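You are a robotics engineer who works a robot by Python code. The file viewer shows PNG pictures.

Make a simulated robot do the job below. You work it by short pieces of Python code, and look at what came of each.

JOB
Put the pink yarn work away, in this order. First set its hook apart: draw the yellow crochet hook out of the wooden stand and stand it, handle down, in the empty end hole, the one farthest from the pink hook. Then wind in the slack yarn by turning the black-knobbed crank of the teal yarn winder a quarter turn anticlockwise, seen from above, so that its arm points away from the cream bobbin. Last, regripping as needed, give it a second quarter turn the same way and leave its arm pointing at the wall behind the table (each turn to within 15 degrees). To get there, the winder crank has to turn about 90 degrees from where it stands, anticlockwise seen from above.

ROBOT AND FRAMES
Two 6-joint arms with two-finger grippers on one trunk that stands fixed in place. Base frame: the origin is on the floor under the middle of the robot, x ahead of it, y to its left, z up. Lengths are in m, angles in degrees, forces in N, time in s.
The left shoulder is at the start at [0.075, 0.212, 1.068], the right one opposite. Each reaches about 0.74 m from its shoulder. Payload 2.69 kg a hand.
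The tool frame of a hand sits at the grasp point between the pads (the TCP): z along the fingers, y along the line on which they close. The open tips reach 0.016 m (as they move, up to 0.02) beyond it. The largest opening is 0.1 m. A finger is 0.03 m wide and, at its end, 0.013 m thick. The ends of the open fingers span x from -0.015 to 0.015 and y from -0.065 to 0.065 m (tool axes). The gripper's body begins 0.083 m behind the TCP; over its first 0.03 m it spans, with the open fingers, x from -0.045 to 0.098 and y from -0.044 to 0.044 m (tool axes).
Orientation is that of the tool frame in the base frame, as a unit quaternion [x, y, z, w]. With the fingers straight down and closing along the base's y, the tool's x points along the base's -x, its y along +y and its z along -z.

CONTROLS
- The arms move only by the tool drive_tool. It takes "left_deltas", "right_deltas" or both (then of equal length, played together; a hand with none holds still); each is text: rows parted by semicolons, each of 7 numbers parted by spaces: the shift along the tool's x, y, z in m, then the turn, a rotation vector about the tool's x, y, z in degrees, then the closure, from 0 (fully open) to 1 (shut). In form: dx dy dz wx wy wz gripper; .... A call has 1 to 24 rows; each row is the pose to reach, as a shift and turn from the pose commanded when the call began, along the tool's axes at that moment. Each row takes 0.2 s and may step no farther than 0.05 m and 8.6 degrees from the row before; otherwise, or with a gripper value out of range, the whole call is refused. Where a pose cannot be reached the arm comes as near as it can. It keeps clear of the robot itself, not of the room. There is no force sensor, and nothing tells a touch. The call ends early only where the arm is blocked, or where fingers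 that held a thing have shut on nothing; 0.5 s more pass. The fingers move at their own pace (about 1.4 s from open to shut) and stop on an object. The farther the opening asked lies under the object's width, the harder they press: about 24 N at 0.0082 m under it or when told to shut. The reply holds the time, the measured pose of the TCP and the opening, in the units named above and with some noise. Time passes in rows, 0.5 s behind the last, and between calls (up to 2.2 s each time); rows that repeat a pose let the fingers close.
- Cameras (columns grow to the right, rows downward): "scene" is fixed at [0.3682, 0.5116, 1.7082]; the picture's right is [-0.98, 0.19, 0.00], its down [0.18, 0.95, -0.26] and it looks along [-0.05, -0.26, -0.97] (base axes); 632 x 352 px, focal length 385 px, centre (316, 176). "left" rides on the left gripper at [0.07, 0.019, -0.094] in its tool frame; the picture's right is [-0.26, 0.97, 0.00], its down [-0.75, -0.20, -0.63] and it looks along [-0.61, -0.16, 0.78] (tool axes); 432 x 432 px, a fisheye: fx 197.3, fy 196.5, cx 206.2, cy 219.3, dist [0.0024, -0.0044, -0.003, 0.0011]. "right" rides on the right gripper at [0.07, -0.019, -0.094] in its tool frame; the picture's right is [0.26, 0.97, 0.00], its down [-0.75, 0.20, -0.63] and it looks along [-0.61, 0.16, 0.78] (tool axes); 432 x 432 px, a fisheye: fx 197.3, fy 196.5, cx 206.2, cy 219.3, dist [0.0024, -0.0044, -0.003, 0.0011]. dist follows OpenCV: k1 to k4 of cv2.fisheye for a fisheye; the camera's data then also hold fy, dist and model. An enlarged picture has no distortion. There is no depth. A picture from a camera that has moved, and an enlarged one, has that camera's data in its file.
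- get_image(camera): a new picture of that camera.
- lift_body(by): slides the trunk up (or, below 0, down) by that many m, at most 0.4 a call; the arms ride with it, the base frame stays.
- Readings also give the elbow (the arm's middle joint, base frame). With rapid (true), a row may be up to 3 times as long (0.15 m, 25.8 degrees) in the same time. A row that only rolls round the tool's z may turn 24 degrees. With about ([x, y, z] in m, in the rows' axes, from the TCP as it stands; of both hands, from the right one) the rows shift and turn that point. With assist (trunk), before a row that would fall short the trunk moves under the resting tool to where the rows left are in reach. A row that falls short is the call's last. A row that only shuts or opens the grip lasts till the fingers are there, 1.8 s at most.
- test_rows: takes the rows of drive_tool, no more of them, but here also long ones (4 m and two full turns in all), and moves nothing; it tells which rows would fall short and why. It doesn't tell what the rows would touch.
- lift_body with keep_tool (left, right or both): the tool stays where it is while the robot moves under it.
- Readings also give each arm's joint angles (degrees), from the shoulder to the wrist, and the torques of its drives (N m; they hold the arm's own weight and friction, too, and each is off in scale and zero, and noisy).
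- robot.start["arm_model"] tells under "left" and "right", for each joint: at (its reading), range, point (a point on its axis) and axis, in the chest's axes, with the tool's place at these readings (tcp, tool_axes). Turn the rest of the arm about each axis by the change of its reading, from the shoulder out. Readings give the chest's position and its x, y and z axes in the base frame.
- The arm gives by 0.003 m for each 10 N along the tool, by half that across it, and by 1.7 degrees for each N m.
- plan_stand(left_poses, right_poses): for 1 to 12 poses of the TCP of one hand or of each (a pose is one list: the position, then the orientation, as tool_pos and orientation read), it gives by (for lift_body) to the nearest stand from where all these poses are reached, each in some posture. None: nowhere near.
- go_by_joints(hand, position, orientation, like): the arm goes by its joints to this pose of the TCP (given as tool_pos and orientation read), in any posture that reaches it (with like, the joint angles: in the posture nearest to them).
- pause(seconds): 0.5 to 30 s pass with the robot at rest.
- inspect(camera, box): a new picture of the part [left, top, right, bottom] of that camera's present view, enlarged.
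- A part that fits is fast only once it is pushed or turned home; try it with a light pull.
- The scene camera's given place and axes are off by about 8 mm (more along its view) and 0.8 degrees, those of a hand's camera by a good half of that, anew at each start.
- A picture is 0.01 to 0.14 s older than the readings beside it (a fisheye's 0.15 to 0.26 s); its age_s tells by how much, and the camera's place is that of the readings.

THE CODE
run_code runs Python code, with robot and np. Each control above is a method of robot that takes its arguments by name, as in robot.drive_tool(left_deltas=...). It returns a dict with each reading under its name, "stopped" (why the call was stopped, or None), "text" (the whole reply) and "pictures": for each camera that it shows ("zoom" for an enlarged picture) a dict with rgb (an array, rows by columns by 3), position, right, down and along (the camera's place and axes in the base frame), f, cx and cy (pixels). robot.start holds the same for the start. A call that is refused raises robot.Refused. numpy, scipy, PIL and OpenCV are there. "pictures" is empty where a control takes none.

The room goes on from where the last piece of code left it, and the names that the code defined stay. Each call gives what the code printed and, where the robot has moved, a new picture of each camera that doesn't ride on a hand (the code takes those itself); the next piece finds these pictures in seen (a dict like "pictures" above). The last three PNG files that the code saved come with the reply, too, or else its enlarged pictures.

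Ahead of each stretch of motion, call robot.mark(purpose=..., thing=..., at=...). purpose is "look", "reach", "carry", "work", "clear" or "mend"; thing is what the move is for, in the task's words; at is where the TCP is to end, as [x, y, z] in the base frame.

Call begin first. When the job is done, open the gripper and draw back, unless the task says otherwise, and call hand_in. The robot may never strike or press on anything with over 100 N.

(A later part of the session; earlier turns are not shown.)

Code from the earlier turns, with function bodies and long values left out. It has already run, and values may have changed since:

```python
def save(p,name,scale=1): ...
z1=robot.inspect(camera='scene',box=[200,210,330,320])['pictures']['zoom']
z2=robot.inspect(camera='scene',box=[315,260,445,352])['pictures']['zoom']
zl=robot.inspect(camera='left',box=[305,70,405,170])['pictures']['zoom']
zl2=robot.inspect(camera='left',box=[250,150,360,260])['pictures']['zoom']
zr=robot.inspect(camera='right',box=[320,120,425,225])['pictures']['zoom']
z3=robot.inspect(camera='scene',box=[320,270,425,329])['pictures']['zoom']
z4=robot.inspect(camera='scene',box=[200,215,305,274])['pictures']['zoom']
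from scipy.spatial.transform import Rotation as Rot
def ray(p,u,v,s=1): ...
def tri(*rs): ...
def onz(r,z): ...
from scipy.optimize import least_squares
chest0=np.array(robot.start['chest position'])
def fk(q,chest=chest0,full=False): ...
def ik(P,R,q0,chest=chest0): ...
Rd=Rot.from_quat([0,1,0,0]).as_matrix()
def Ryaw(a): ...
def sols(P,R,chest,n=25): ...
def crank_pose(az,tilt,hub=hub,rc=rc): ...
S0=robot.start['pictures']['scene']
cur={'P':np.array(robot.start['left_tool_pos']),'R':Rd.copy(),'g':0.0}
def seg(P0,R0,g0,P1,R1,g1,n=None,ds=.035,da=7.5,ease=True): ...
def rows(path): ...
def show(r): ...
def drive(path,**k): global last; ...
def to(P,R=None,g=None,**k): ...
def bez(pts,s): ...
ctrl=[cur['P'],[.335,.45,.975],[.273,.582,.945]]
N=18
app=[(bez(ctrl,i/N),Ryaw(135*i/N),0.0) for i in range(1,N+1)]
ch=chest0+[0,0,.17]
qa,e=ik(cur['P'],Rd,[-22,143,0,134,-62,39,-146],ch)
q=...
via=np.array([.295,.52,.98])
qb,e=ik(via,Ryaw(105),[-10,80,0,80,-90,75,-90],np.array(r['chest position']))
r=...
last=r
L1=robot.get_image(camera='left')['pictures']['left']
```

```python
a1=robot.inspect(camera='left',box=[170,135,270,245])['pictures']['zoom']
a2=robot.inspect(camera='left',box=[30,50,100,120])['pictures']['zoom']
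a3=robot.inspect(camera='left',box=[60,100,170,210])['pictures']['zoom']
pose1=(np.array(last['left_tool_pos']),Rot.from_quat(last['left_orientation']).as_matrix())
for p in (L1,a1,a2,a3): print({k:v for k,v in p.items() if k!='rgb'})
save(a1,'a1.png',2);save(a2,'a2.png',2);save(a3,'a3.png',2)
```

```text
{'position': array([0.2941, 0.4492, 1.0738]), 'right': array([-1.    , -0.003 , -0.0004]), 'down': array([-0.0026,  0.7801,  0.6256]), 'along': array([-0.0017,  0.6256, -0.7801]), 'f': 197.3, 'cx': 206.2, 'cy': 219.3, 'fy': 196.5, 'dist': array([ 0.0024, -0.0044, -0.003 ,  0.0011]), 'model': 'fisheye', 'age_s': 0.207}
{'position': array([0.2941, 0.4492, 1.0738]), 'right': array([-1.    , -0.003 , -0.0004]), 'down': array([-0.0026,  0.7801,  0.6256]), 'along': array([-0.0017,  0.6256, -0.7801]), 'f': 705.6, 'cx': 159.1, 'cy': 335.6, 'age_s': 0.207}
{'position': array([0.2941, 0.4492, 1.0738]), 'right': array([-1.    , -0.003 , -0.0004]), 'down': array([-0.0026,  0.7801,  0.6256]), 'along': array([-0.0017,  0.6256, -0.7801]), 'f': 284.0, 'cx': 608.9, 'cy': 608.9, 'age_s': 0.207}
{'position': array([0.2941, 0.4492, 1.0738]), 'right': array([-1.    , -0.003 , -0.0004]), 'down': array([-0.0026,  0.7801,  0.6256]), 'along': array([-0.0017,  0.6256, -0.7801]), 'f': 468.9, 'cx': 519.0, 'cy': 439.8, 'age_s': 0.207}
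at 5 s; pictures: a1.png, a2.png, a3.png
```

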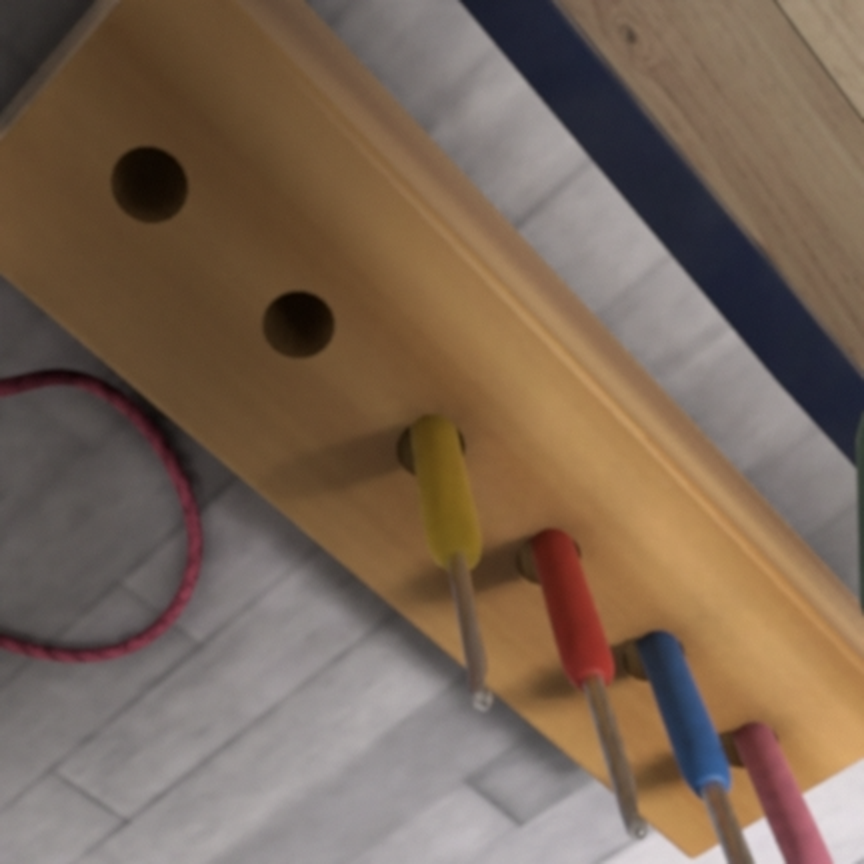

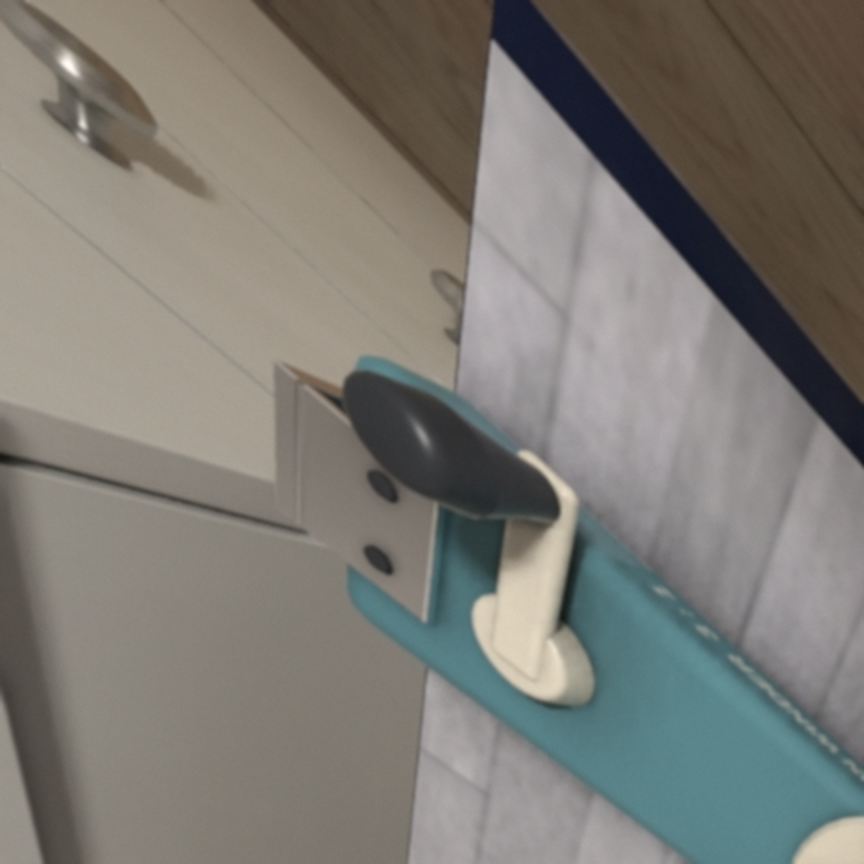

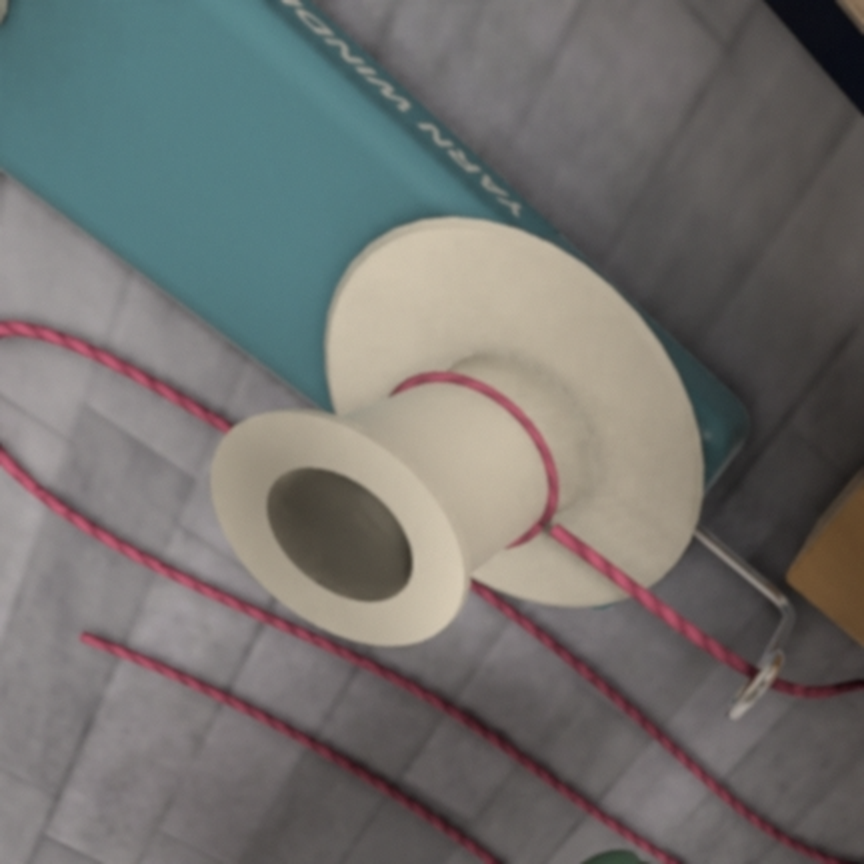

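```python
obs=[]
def add(cam,p,s,**pts):
    for n,(u,v) in pts.items(): obs.append((n,cam,p,ray(p,u,v,s)[1]))
add('s',z3,2,h1=(236,213),h2=(411,336),h3=(588,461),ytop=(627,440),ytip=(660,438),rtip=(862,579),rtop=(818,574))
add('s',z2,1,btop=(409,267),ptop=(473,311),btip=(426,269.5))
add('s',z4,2,s1=(372,260),s2=(304,352),pc=(325,421),knob=(615,204))
add('s',z1,1,bob=(384,240))
add('s',S0,2,tc=(509,399))
add('l',zl,2,h1=(250,763),h2=(308,705),ytop=(449,640),ytip=(538,646),rtip=(668,537),rtop=(552,547),btop=(676,436),ptop=(822,298),btip=(832,399))
add('l',zl2,2,s1=(109,617),s2=(143,633),bob=(581,459),knob=(139,590))
add('r',zr,2,h1=(824,530),s1=(358,760),s2=(359,774),bob=(721,711),tc=(308,660),knob=(448,725))
add('l',a1,2,h1=(150,185),h2=(298,324),h3=(431,449),ytop=(457,557),ytip=(483,701),rtip=(638,829),rtop=(593,679),btop=(714,787))
add('l',a2,2,s1=(382,485),s2=(378,559),pc=(427,622),tc=(492,40),knob=(412,437))
add('l',a3,2,bob=(340,534))
def camM(p): return np.c_[p['right'],p['down'],p['along']]
def corr(c,p,d):
    M=camM(p); return np.array(p['position'])+M@c[:3], Rot.from_rotvec(M@c[3:]).apply(d)
def BA(verbose=True):
    global CAL,PT
    names=sorted({o[0] for o in obs}); names=[n for n in names if sum(o[0]==n for o in obs)>1]
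    ob=[o for o in obs if o[0] in names]
    views=sorted({tuple(np.round(o[2]['position'],2)) for o in ob if o[1]!='s'})
    X0=[tri(*[(np.array(o[2]['position']),o[3]) for o in ob if o[0]==n])[0] for n in names]
    ci={'s':0,'l':1,'r':2};nv=len(views)
    pri=np.r_[[.006,.006,.012],[.011]*3,[.0035,.0035,.006],[.006]*3,[.0035,.0035,.006],[.006]*3,np.tile([.0004]*3+[.0012]*3,nv)]
    n0=18+6*nv
    def f(x):
        out=[x[:n0]/pri]
        for n,cam,p,d in ob:
            c=x[6*ci[cam]:6*ci[cam]+6]
            if cam!='s':
                k=views.index(tuple(np.round(p['position'],2)));c=c+x[18+6*k:24+6*k]
            o,dd=corr(c,p,d);X=x[n0+3*names.index(n):][:3]
            v=(X-o)/np.linalg.norm(X-o)
            out.append((v-dd)/({'s':.0006,'l':.0015,'r':.0015}[cam]*(3 if n in('knob','tc') else 1)))
        return np.concatenate(out)
    s=least_squares(f,np.r_[np.zeros(n0),np.ravel(X0)],x_scale=.001)
    C=np.sqrt(np.diag(np.linalg.inv(s.jac.T@s.jac)))
    CAL={k:s.x[6*i:6*i+6] for k,i in ci.items()};PT={n:s.x[n0+3*i:n0+3*i+3] for i,n in enumerate(names)}
    if verbose:
        print('cost',2*s.cost,'dof',2*len(ob)-3*len(names))
        for k,i in ci.items(): print(k,CAL[k],C[6*i:6*i+6])
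        for i,n in enumerate(names): print(n,PT[n],C[n0+3*i:n0+3*i+3])
        res=np.linalg.norm(s.fun[n0:].reshape(-1,3),axis=1)
        print([(o[0],o[1],round(r,1)) for o,r in zip(ob,res) if r>1.8])
BA()
def cray(cam,p,u,v,s=2): return corr(CAL[cam],p,ray(p,u,v,s)[1])
ax=PT['ytip']-PT['ytop'];print(ax/np.linalg.norm(ax))
```

```text
cost 24.678073659203633 dof 50
s [-0.0018 -0.0042 -0.0108  0.0016 -0.0056 -0.0053] [0.0039 0.0042 0.0051 0.0049 0.0041 0.0049]
l [ 0.0021 -0.0073 -0.003   0.0062  0.001  -0.0032] [0.0013 0.0022 0.0029 0.0023 0.0037 0.0037]
r [ 0.0001  0.0017 -0.0056  0.0003  0.0026  0.0055] [0.003  0.0027 0.0039 0.0047 0.0053 0.004 ]
bob [0.4368 0.5071 0.8746] [0.0019 0.0016 0.0043]
btip [0.2096 0.6372 0.9019] [0.0012 0.0021 0.0043]
btop [0.2098 0.6409 0.8582] [0.0012 0.0022 0.0044]
h1 [0.324  0.5355 0.8043] [0.0013 0.0015 0.0048]
h2 [0.2959 0.5634 0.8046] [0.0011 0.0017 0.0048]
h3 [0.2677 0.5914 0.8056] [0.0011 0.002  0.0051]
knob [0.5004 0.3764 0.8319] [0.0025 0.0018 0.0047]
pc [0.5704 0.4027 0.7858] [0.0028 0.0019 0.0049]
ptop [0.1814 0.6691 0.8572] [0.0014 0.0024 0.0046]
rtip [0.2376 0.6094 0.9019] [0.0011 0.0019 0.0042]
rtop [0.2379 0.6127 0.8577] [0.0011 0.002  0.0045]
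s1 [0.5571 0.3728 0.7878] [0.0026 0.0018 0.0047]
s2 [0.5724 0.3883 0.7873] [0.0027 0.0019 0.0047]
tc [0.4926 0.2847 0.7489] [0.0026 0.002  0.0054]
ytip [0.2659 0.5815 0.9019] [0.0011 0.0018 0.0042]
ytop [0.2661 0.5847 0.857 ] [0.0011 0.0018 0.0045]
[]
[-0.0052 -0.0724  0.9974]
at 5 s; pictures: none, as the robot has not moved
```

```python
def Raxis(up,yaw):
    up=np.array(up)/np.linalg.norm(up);c=np.cross([0,0,1],up)
    return Rot.from_rotvec(c/max(np.linalg.norm(c),1e-9)*np.arccos(up[2])).as_matrix()@Ryaw(yaw)
up=ax/np.linalg.norm(ax)
def onhook(z): return PT['ytop']+up*(z-PT['ytop'][2])/up[2]
path=to(onhook(.932),Raxis(up,135),0.62,n=5)
print(robot.test_rows(left_deltas=rows(path))['text'])
drive(path)
L2=robot.get_image(camera='left')['pictures']['left'];save(L2,'l.png',2)
b1=robot.inspect(camera='left',box=[140,130,270,260])['pictures']['zoom'];save(b1,'b1.png',2)
b2=robot.inspect(camera='left',box=[140,60,250,170])['pictures']['zoom'];save(b2,'b2.png',2)
```

```text
every row is in reach
stopped None t 6.7 pos [0.2641, 0.5797, 0.9305] cmd [0.2657 0.5793 0.932 ] rot err [-0.07 -0.04  0.18] w 0.0378
 q [-21.5, 86.6, 0.0, 73.1, -89.8, 67.8, -68.1] tau [2.86, 11.5, 0.21, -0.09, 0.61, -0.08, 0.02] chest [0.001, -0.0005, 1.2382]
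at 7 s; pictures: scene, l.png, b1.png, b2.png
```

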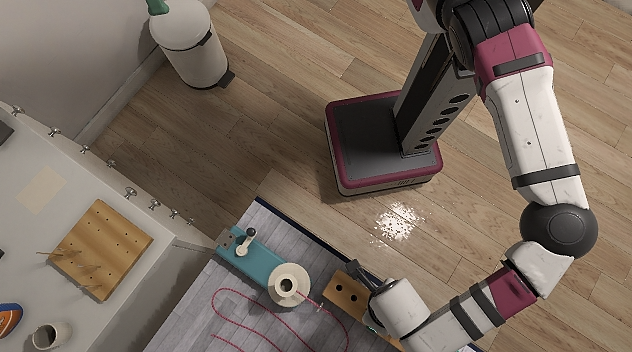

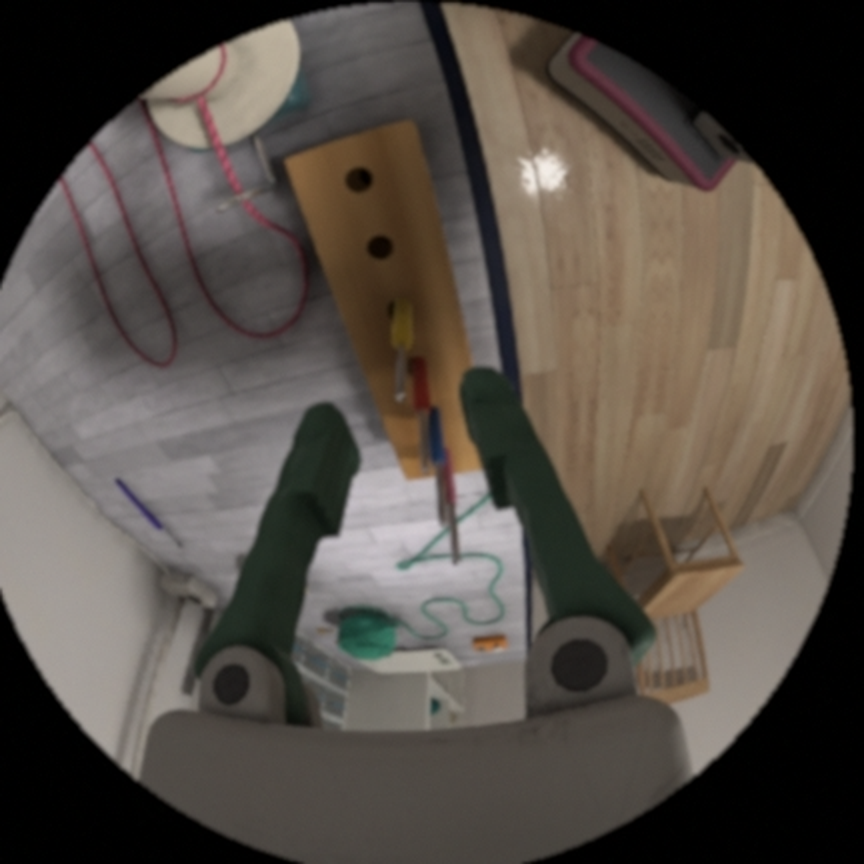

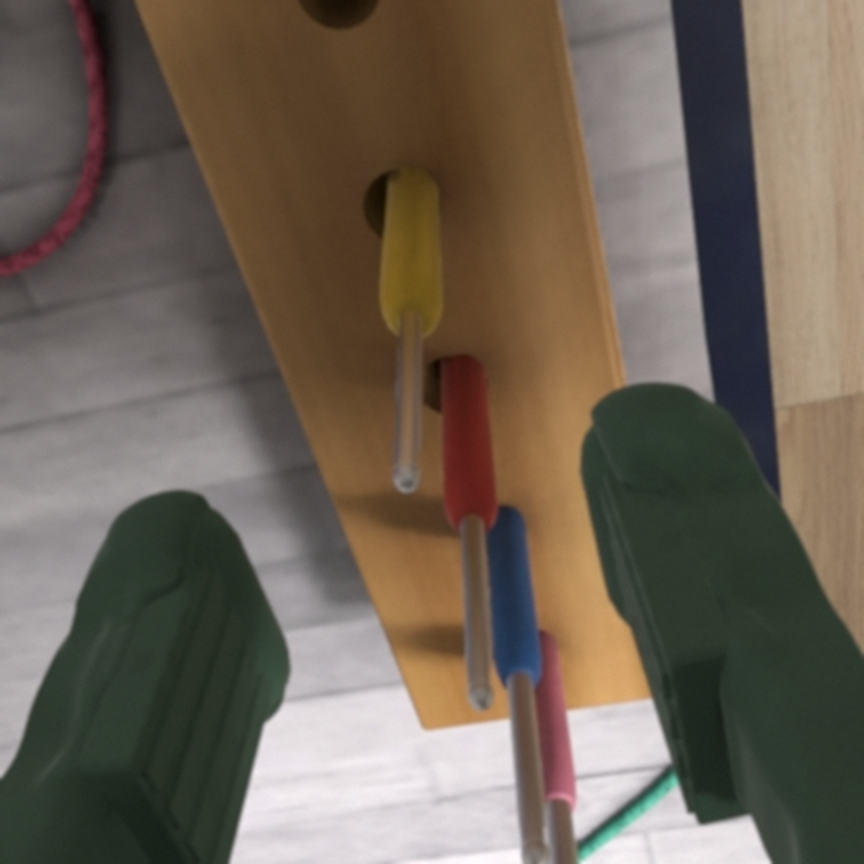

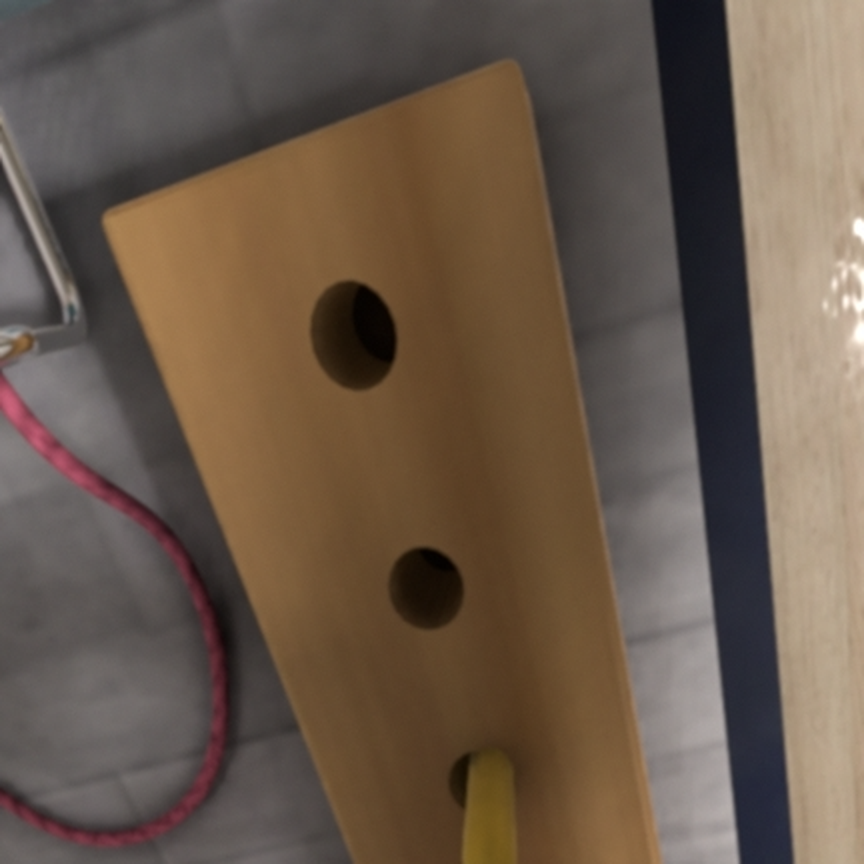

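```python
add('l',b1,2,ytop=(411,314),ytip=(406,479),rtip=(480,698),rtop=(472,518),btop=(520,675),ptop=(561,800),h3=(401,205))
add('l',b2,2,h1=(354,336),h2=(426,588.5))
BA()
ax=PT['ytip']-PT['ytop'];print(ax/np.linalg.norm(ax))
zt=PT['h1'][2]
print('hole dia',np.linalg.norm(onz(cray('l',b2,311,330),zt)-onz(cray('l',b2,397,340),zt)))
for d in (.035,.04,.045,.05,.055,.06):
    print(d,[np.linalg.norm((onz(cray('l',b2,u,v),zt-d)-PT[h])[:2]).round(4) for h,u,v in [('h1',353,312),('h1',365,348),('h1',388,362),('h2',428,565),('h2',448,571)]])
def meas(r=None):
    r=r or last; return np.array(r['left_tool_pos']),Rot.from_quat(r['left_orientation']).as_matrix()
P,R=meas()
for n in('ytop','ytip'): print(n,R.T@(PT[n]-P))
# finger tips check
def totool(rr,P,R): return R.T@(rr[0]-P),R.T@rr[1]
for uv,yy in [((205,497),-.0189),((593,412),.0189),((696,822),.0189),((288,690),-.0189)]:
    o,d=totool(cray('l',b1,*uv),P,R);print(uv,o+d*(yy-o[1])/d[1])
print('handle dia',np.linalg.norm(onz(cray('l',b1,380,295),.85)-onz(cray('l',b1,443,295),.85)))
```

```text
cost 40.67606978484896 dof 68
s [-0.0014 -0.0046 -0.0127  0.0008 -0.0064 -0.0026] [0.0037 0.0039 0.0044 0.0044 0.0039 0.0047]
l [ 0.0023 -0.0065 -0.0031  0.0055  0.0001 -0.0023] [0.0011 0.0021 0.0027 0.0019 0.0034 0.0035]
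r [-0.0002  0.0023 -0.0055 -0.0002  0.0023  0.0064] [0.0029 0.0027 0.0038 0.0046 0.0051 0.004 ]
bob [0.438  0.5076 0.8749] [0.0014 0.0014 0.0038]
btip [0.2106 0.6385 0.9019] [0.0011 0.0016 0.0038]
btop [0.2108 0.6424 0.8576] [0.0011 0.0015 0.0038]
h1 [0.3252 0.5362 0.8043] [0.0009 0.0011 0.004 ]
h2 [0.297  0.5646 0.8043] [0.0009 0.0012 0.0041]
h3 [0.269  0.5926 0.8052] [0.0009 0.0015 0.0044]
knob [0.5015 0.3765 0.8323] [0.0021 0.0017 0.0042]
pc [0.5718 0.4027 0.7862] [0.0023 0.0018 0.0044]
ptop [0.1823 0.6705 0.8572] [0.0013 0.0017 0.0038]
rtip [0.2386 0.6106 0.9024] [0.0009 0.0014 0.0037]
rtop [0.239  0.6141 0.8573] [0.001  0.0014 0.0038]
s1 [0.5583 0.3728 0.7882] [0.002  0.0017 0.0041]
s2 [0.5736 0.3883 0.7877] [0.0021 0.0018 0.0042]
tc [0.4936 0.2847 0.7492] [0.0022 0.0019 0.0049]
ytip [0.2667 0.5825 0.9024] [0.0009 0.0013 0.0037]
ytop [0.2672 0.5858 0.8567] [0.0009 0.0013 0.0039]
[]
[-0.0113 -0.0724  0.9973]
hole dia 0.014580382657400328
0.035 [np.float64(0.0066), np.float64(0.0061), np.float64(0.0063), np.float64(0.0059), np.float64(0.0051)]
0.04 [np.float64(0.0074), np.float64(0.007), np.float64(0.0068), np.float64(0.0071), np.float64(0.0063)]
0.045 [np.float64(0.0082), np.float64(0.0079), np.float64(0.0073), np.float64(0.0084), np.float64(0.0075)]
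0.05 [np.float64(0.009), np.float64(0.0088), np.float64(0.008), np.float64(0.0097), np.float64(0.0088)]
0.055 [np.float64(0.0098), np.float64(0.0097), np.float64(0.0086), np.float64(0.011), np.float64(0.0101)]
0.06 [np.float64(0.0107), np.float64(0.0106), np.float64(0.0093), np.float64(0.0123), np.float64(0.0113)]
ytop [ 0.0014 -0.0025  0.0741]
ytip [ 0.0012 -0.0023  0.0283]
(205, 497) [ 0.0179 -0.0189  0.0064]
(593, 412) [-0.2613  0.0189  0.484 ]
(696, 822) [ 0.2671  0.0189 -0.2517]
(288, 690) [-0.0079 -0.0189  0.0044]
handle dia 0.009950199436587483
at 7 s; pictures: none, as the robot has not moved
```

```python
up=ax/np.linalg.norm(ax)
G=onhook(.839)+[.0005,0,0]
drive(to(G,Raxis(up,135),n=5))
c1=robot.inspect(camera='left',box=[140,130,280,330])['pictures']['zoom'];save(c1,'c1.png',2)
c2=robot.inspect(camera='left',box=[130,55,260,190])['pictures']['zoom'];save(c2,'c2.png',2)
```

```text
stopped None t 8.3 pos [0.2671, 0.5875, 0.8391] cmd [0.2679 0.5871 0.839 ] rot err [-0.07  0.32  0.19] w 0.0378
 q [-9.1, 67.9, 0.0, 59.4, -108.2, 69.1, -76.4] tau [2.94, 12.24, 0.26, 1.48, 0.71, -0.14, 0.02] chest [0.0008, -0.0004, 1.2382]
at 8 s; pictures: scene, c1.png, c2.png
```

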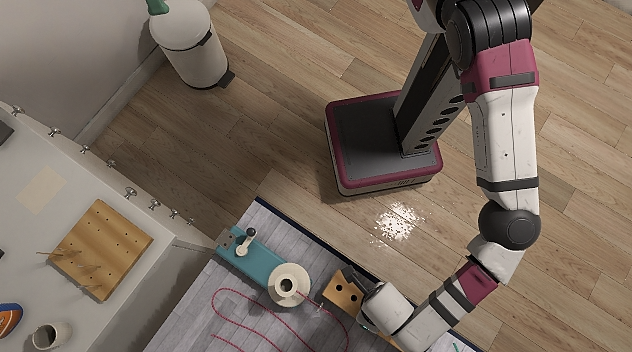

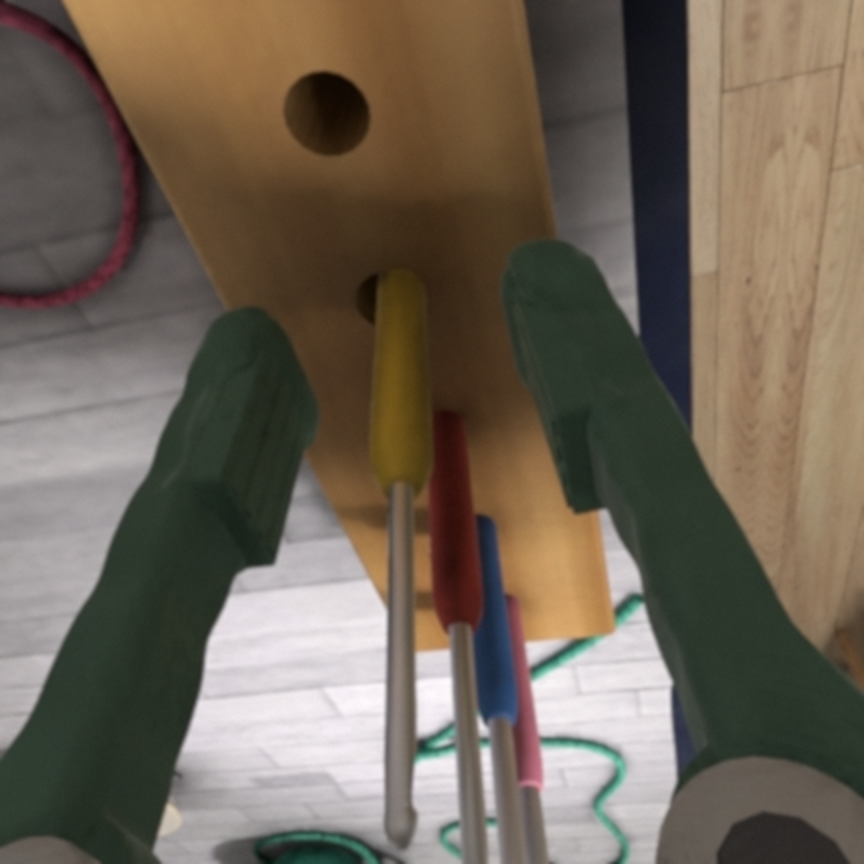

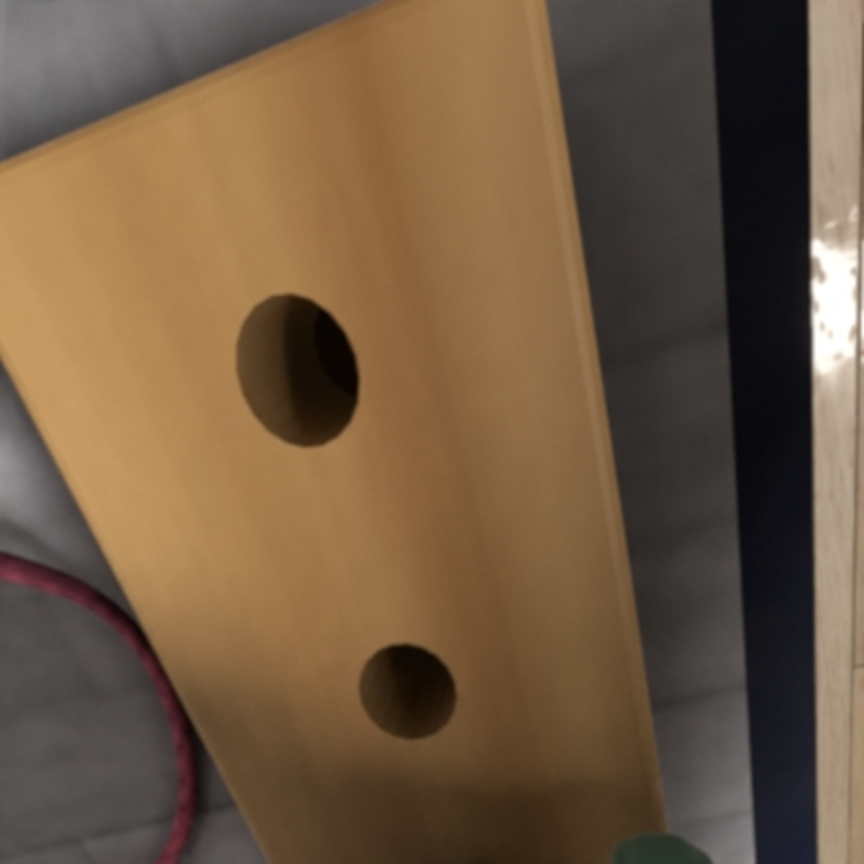

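```python
def holec(p,pts,z,cam='l'):
    Q=np.array([onz(cray(cam,p,u,v),z)[:2] for u,v in pts])
    s=least_squares(lambda x:np.linalg.norm(Q-x[:2],axis=1)-x[2],np.r_[Q.mean(0),.007]);return s.x
def proj(cam,p,X,s=2):
    M=camM(p);c=CAL[cam];o=np.array(p['position'])+M@c[:3]
    d=M.T@Rot.from_rotvec(-(M@c[3:])).apply(X-o)
    return np.array([(d[0]/d[2]*p['f']+p['cx'])*s,(d[1]/d[2]*p['f']+p['cy'])*s])
hc=holec(c2,[(288,293),(236,357),(307,447),(359,383)],zt);print(hc,proj('l',c2,np.r_[hc[:2],zt]))
hc2=holec(c2,[(404,643),(359,687),(412,739),(457,695)],zt);print(hc2,proj('l',c2,np.r_[hc2[:2],zt]))
add('l',c2,2,h1=proj('l',c2,np.r_[hc[:2],zt]),h2=proj('l',c2,np.r_[hc2[:2],zt]))
add('l',c1,2,ytop=(401,489),ytip=(401,830),rtop=(461,628),btop=(500,720),ptop=(531,786))
BA()
P,R=meas()
for n in('ytop','ytip'): print(n,R.T@(PT[n]-P))
for z in (-.063,-.018,0,.034): print(z,proj('l',c1,P+R[:,2]*z))
```

```text
[0.3258 0.5361 0.0074] [298.0007 374.0688]
[0.2976 0.5645 0.0074] [408.1684 693.0463]
cost 45.59750040319224 dof 82
s [-0.001  -0.0043 -0.0122  0.0012 -0.0069 -0.0021] [0.0036 0.0037 0.0039 0.0042 0.0039 0.0046]
l [ 0.0026 -0.0065 -0.0032  0.0054 -0.0008 -0.002 ] [0.0008 0.0021 0.0026 0.0018 0.0033 0.0035]
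r [-0.0001  0.0023 -0.0057 -0.0002  0.0024  0.0066] [0.0027 0.0026 0.0037 0.0046 0.005  0.0039]
bob [0.4379 0.5074 0.8753] [0.0011 0.0013 0.0035]
btip [0.2108 0.6382 0.9023] [0.0011 0.0011 0.0035]
btop [0.211  0.6422 0.8578] [0.001  0.001  0.0034]
h1 [0.3252 0.5359 0.8049] [0.0007 0.0009 0.0036]
h2 [0.2971 0.5643 0.8047] [0.0007 0.001  0.0036]
h3 [0.2691 0.5923 0.8059] [0.0009 0.0012 0.0039]
knob [0.5013 0.3763 0.8327] [0.0018 0.0017 0.004 ]
pc [0.5715 0.4025 0.7867] [0.0018 0.0018 0.004 ]
ptop [0.1825 0.6701 0.8576] [0.0012 0.0011 0.0034]
rtip [0.2388 0.6103 0.9028] [0.0009 0.001  0.0034]
rtop [0.2393 0.6136 0.8581] [0.0009 0.0009 0.0034]
s1 [0.558  0.3726 0.7888] [0.0016 0.0017 0.0038]
s2 [0.5734 0.3881 0.7883] [0.0016 0.0018 0.0038]
tc [0.4934 0.2847 0.7497] [0.0019 0.0019 0.0046]
ytip [0.2667 0.5824 0.9023] [0.0008 0.0009 0.0033]
ytop [0.2675 0.5853 0.858 ] [0.0008 0.0009 0.0034]
[]
ytop [ 0.001   0.0002 -0.019 ]
ytip [ 0.0004  0.0005 -0.0635]
-0.063 [398.637  827.3493]
-0.018 [403.6282 488.8521]
0 [404.8176 408.1911]
0.034 [406.4488 297.566 ]
at 8 s; pictures: none, as the robot has not moved
```

```python
drive(to(cur['P'],g=1.0,n=1))
d0=robot.inspect(camera='left',box=[140,130,280,330])['pictures']['zoom'];save(d0,'d0.png',2)
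poseG=meas()
assert 0.004<last['left_width']<0.013
E=cur['P']+up*0.060
robot.mark(purpose='carry',thing='yellow crochet hook',at=[.3252,.536,.84])
drive(to(E,n=4))
d1=robot.inspect(camera='left',box=[140,130,280,330])['pictures']['zoom'];save(d1,'d1.png',2)
R1=robot.get_image(camera='right')['pictures']['right'];save(R1,'r.png',2)
```

```text
stopped None t 9.4 pos [0.2669, 0.5878, 0.8389] cmd [0.2679 0.5871 0.839 ] rot err [-0.2  -0.    0.18] w 0.0096
 q [-9.5, 68.0, 0.0, 59.5, -107.5, 68.4, -76.6] tau [3.51, 11.62, 0.2, 1.22, 0.71, -0.06, -0.03] chest [0.0009, -0.0002, 1.2382]
stopped None t 10.6 pos [0.2665, 0.5827, 0.8991] cmd [0.2672 0.5827 0.8988] rot err [-0.14 -0.15  0.03] w 0.0096
 q [-16.5, 79.1, 0.0, 69.2, -97.3, 69.3, -70.4] tau [3.64, 11.07, 0.21, 0.05, 0.7, 0.02, -0.07] chest [0.0007, -0.0006, 1.2382]
at 11 s; pictures: scene, d0.png, d1.png, r.png
```

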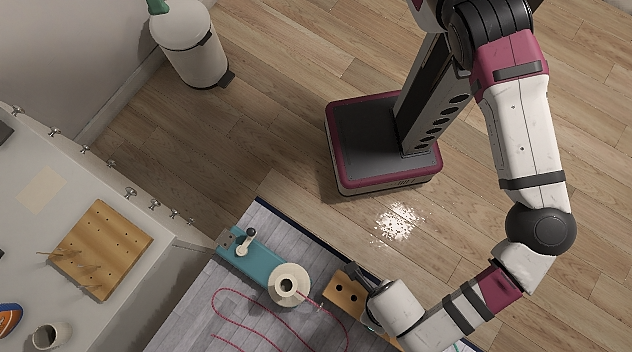

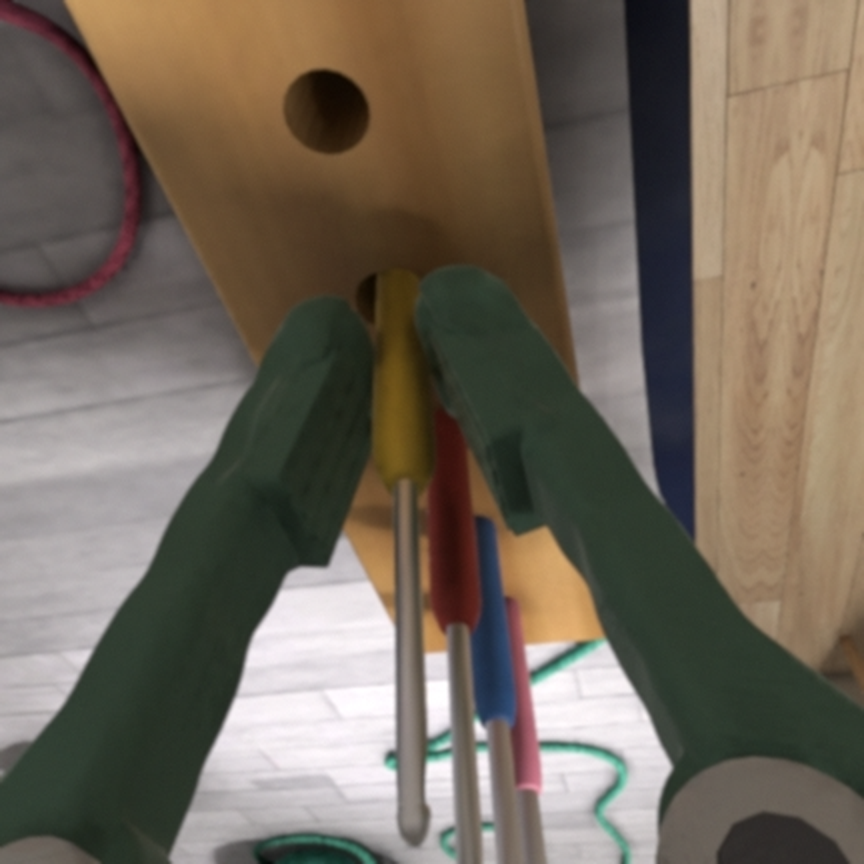

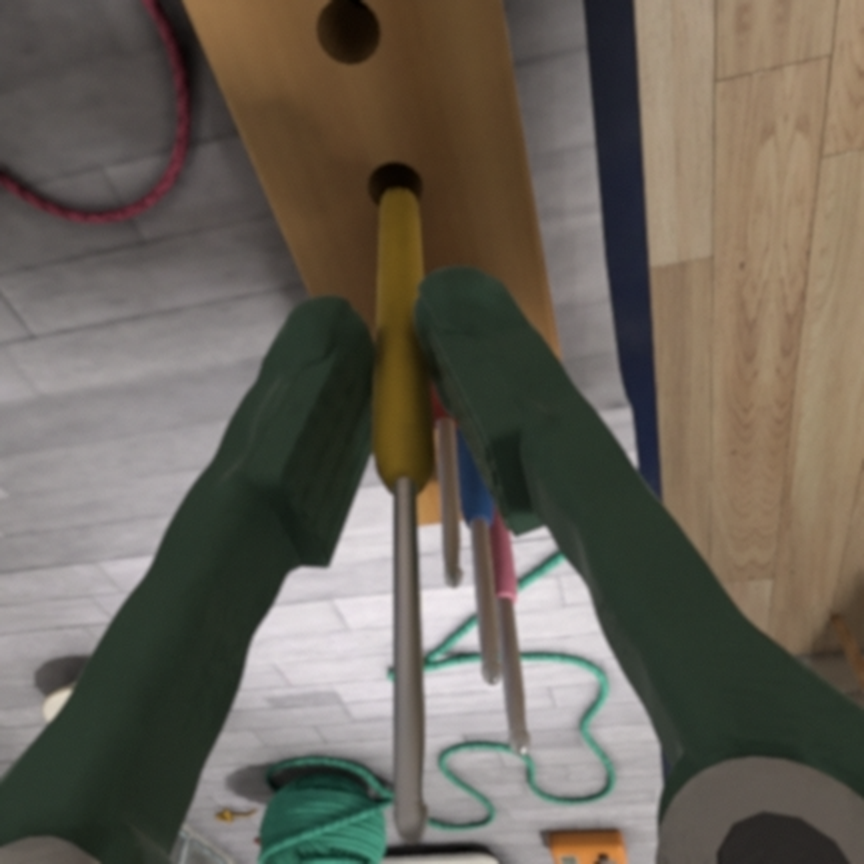

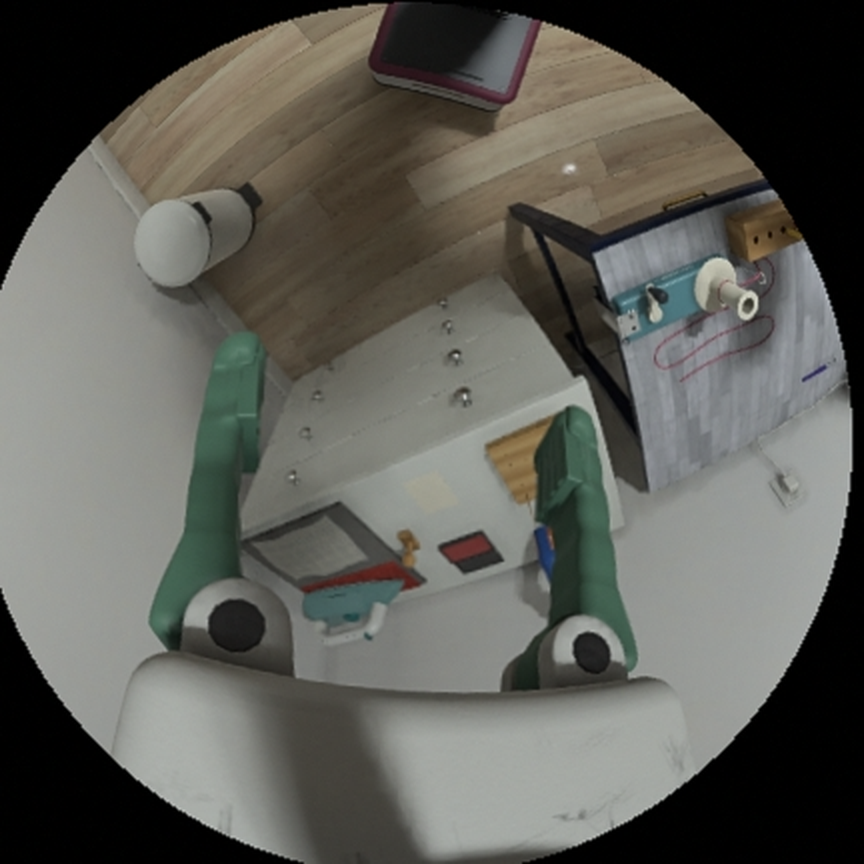

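```python
e1=robot.inspect(camera='right',box=[372,105,412,130])['pictures']['zoom'];save(e1,'e1.png',2)
e2=robot.inspect(camera='left',box=[165,125,237,197])['pictures']['zoom'];save(e2,'e2.png',2)
e3=robot.inspect(camera='right',box=[300,128,350,178])['pictures']['zoom'];save(e3,'e3.png',2)
P,R=meas()
for z in (.07,.075,.08): print(z,proj('l',e2,P+R[:,2]*z),proj('r',e1,P+R[:,2]*z))
for n in('h1','h2','h3'): print(n,proj('r',e1,PT[n]))
```

```text
0.07 [470.3026 643.3808] [614.6797 700.7946]
0.075 [470.8434 617.0724] [604.1699 702.0189]
0.08 [471.3614 591.879 ] [593.8849 703.217 ]
h1 [408.6941 789.2534]
h2 [484.7927 751.3234]
h3 [567.9082 710.705 ]
at 11 s; pictures: e1.png, e2.png, e3.png
```

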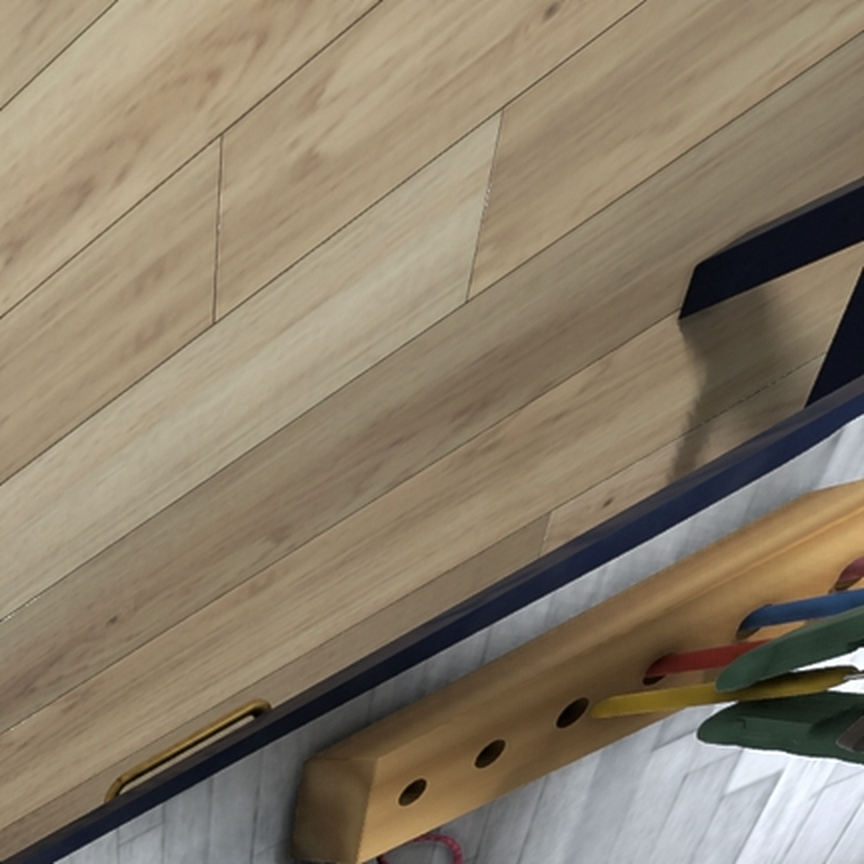

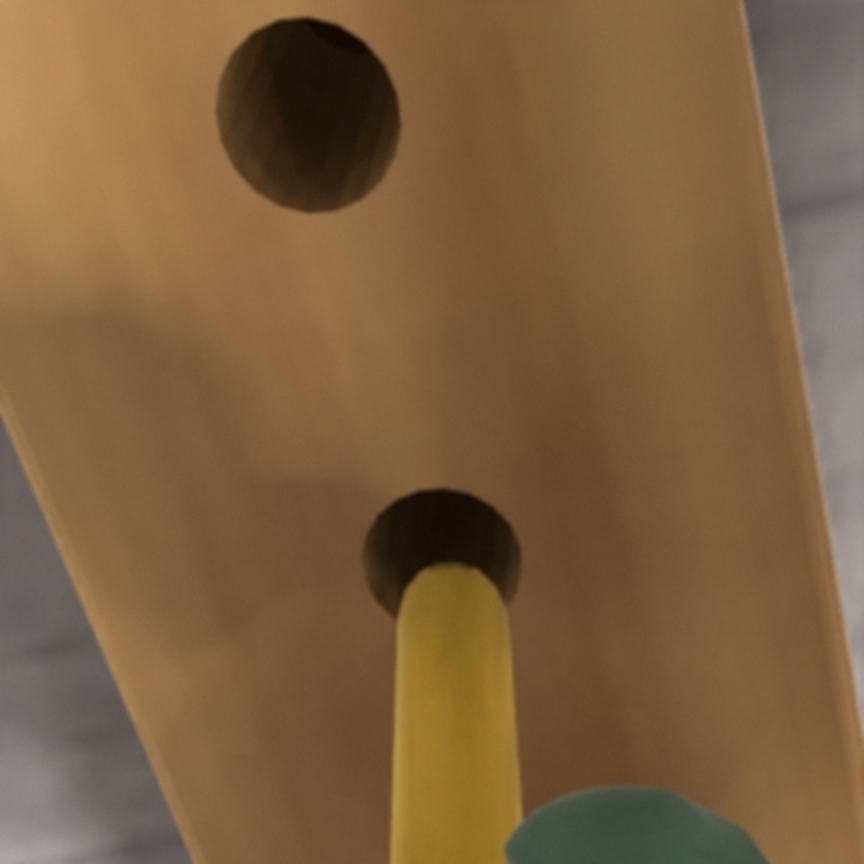

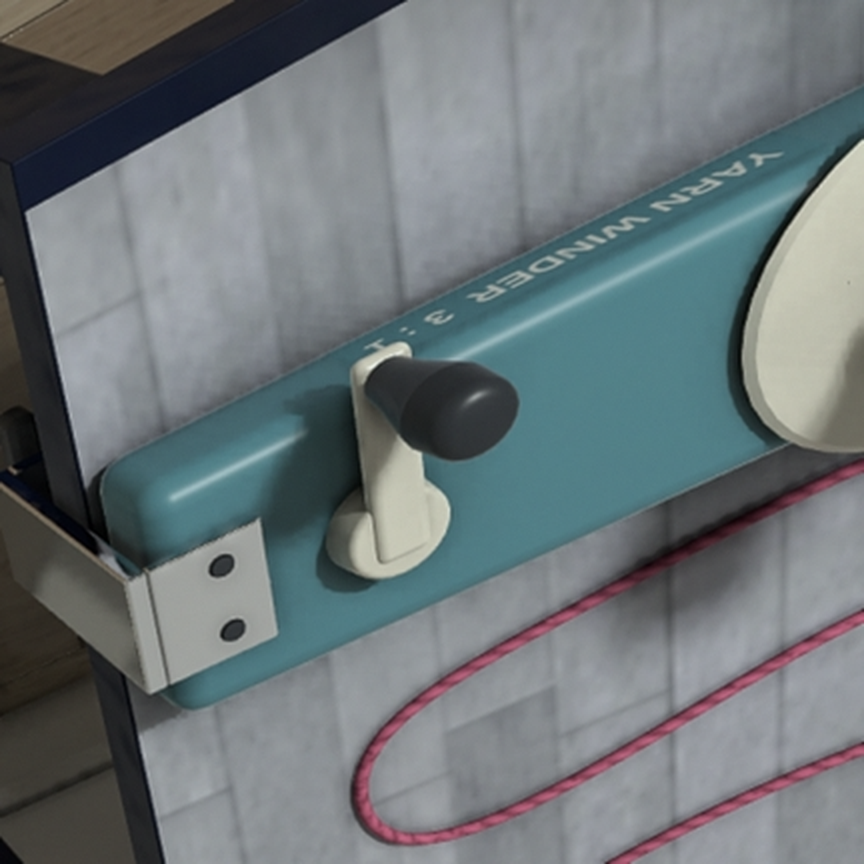

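```python
add('r',e1,2,h1=(412,792),h2=(489,753),h3=(572,712))
add('r',e3,2,s1=(221,565),s2=(232,629),pc=(277,636),tc=(25,211),knob=(466,410))
add('l',e2,2,h2=(308,117),h3=(442,559))
BA()
B,err=tri(cray('l',e2,454,612),cray('r',e1,606,708));print(B,err,R.T@(B-P))
o,d=totool(cray('l',e2,454,612),P,R)
for z in (.070,.073,.076): print(o+d*(z-o[2])/d[2])
o,d=totool(cray('l',d1,404,483),P,R);print('top',o+d*(-.019-o[2])/d[2])
o,d=totool(cray('l',d1,411,824),P,R);print('tip',o+d*(-.0635-o[2])/d[2])
```

```text
cost 53.93698633774604 dof 102
s [-0.0012 -0.0037 -0.0134  0.0015 -0.0073 -0.0042] [0.0036 0.0037 0.0037 0.0042 0.0038 0.0043]
l [ 0.0024 -0.0066 -0.0028  0.0056  0.0005 -0.0027] [0.0008 0.0021 0.0026 0.0018 0.0031 0.0033]
r [-0.0005  0.003  -0.0065  0.0028 -0.0005  0.0062] [0.0026 0.0026 0.0035 0.0038 0.0043 0.0034]
bob [0.4383 0.5081 0.8743] [0.001  0.0012 0.0034]
btip [0.2105 0.6386 0.9018] [0.001  0.0011 0.0034]
btop [0.2107 0.6426 0.8573] [0.001  0.001  0.0033]
h1 [0.3252 0.5364 0.8043] [0.0007 0.0009 0.0035]
h2 [0.2971 0.5648 0.8041] [0.0007 0.0009 0.0035]
h3 [0.2689 0.5926 0.8058] [0.0008 0.0011 0.0036]
knob [0.5021 0.3768 0.8315] [0.0016 0.0016 0.0038]
pc [0.5725 0.4032 0.7856] [0.0015 0.0017 0.0037]
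ptop [0.1821 0.6705 0.8571] [0.0011 0.0011 0.0033]
rtip [0.2385 0.6108 0.9023] [0.0009 0.001  0.0033]
rtop [0.239  0.614  0.8576] [0.0009 0.0009 0.0033]
s1 [0.559  0.3731 0.7872] [0.0014 0.0016 0.0036]
s2 [0.5744 0.3887 0.7867] [0.0014 0.0016 0.0036]
tc [0.4942 0.2848 0.7481] [0.0017 0.0018 0.0043]
ytip [0.2665 0.5828 0.9019] [0.0008 0.0008 0.0032]
ytop [0.2674 0.5857 0.8574] [0.0008 0.0009 0.0033]
[]
[0.2699 0.5869 0.827 ] [0.0004 0.0004] [ 0.0023 -0.0011  0.0722]
[ 0.0032 -0.0005  0.07  ]
[ 0.0018 -0.0009  0.073 ]
[ 0.0004 -0.0014  0.076 ]
top [ 0.0021  0.0013 -0.019 ]
tip [ 0.0021  0.0024 -0.0635]
at 11 s; pictures: none, as the robot has not moved
```

```python
Bt=np.array([.0022,-.0009,.0722]);Tt=np.array([.0021,.0024,-.0635])
at=(Bt-Tt)/np.linalg.norm(Bt-Tt)
a_w=Ryaw(135)@at;c=np.cross(a_w,[0,0,-1])
Rins=Rot.from_rotvec(c).as_matrix()@Ryaw(135);print(Rins@at)
def tcp_for(zb,xy=PT['h1'][:2]): return np.r_[xy,zb]-Rins@Bt
T=tcp_for(.817)+[.0005,0,0]
p0=cur['P'].copy()
path=to(T,Rins,n=5)
ss=[.15,.42,.72,.92,1];sz=[0,0,.25,.65,1]
path=[(np.r_[(p0+(T-p0)*s)[:2],p0[2]+(T-p0)[2]*z],R_,g) for (P_,R_,g),s,z in zip(path,ss,sz)]
drive(path)
f1=robot.inspect(camera='right',box=[368,108,396,130])['pictures']['zoom'];save(f1,'f1.png',2)
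f2=robot.inspect(camera='left',box=[165,125,237,197])['pictures']['zoom'];save(f2,'f2.png',2)
P,R=meas();print(P+R@Bt,PT['h1'])
print(proj('l',f2,PT['h1']),proj('l',f2,P+R@Bt),proj('r',f1,PT['h1']),proj('r',f1,P+R@Bt))
```

```text
[ 0.  0. -1.]
stopped None t 12.1 pos [0.325, 0.5378, 0.8888] cmd [0.3248 0.5385 0.8892] rot err [0.1  0.21 0.08] w 0.0096
 q [1.5, 68.6, 0.0, 65.3, -109.8, 84.0, -67.6] tau [5.06, 11.94, 0.26, 1.96, 0.9, -0.07, -0.03] chest [0.001, -0.0003, 1.2382]
[0.3257 0.5358 0.8166] [0.3252 0.5364 0.8043]
[453.8218 552.5036] [454.1614 605.1878] [414.889  782.8495] [432.9176 783.4283]
at 12 s; pictures: scene, f1.png, f2.png
```

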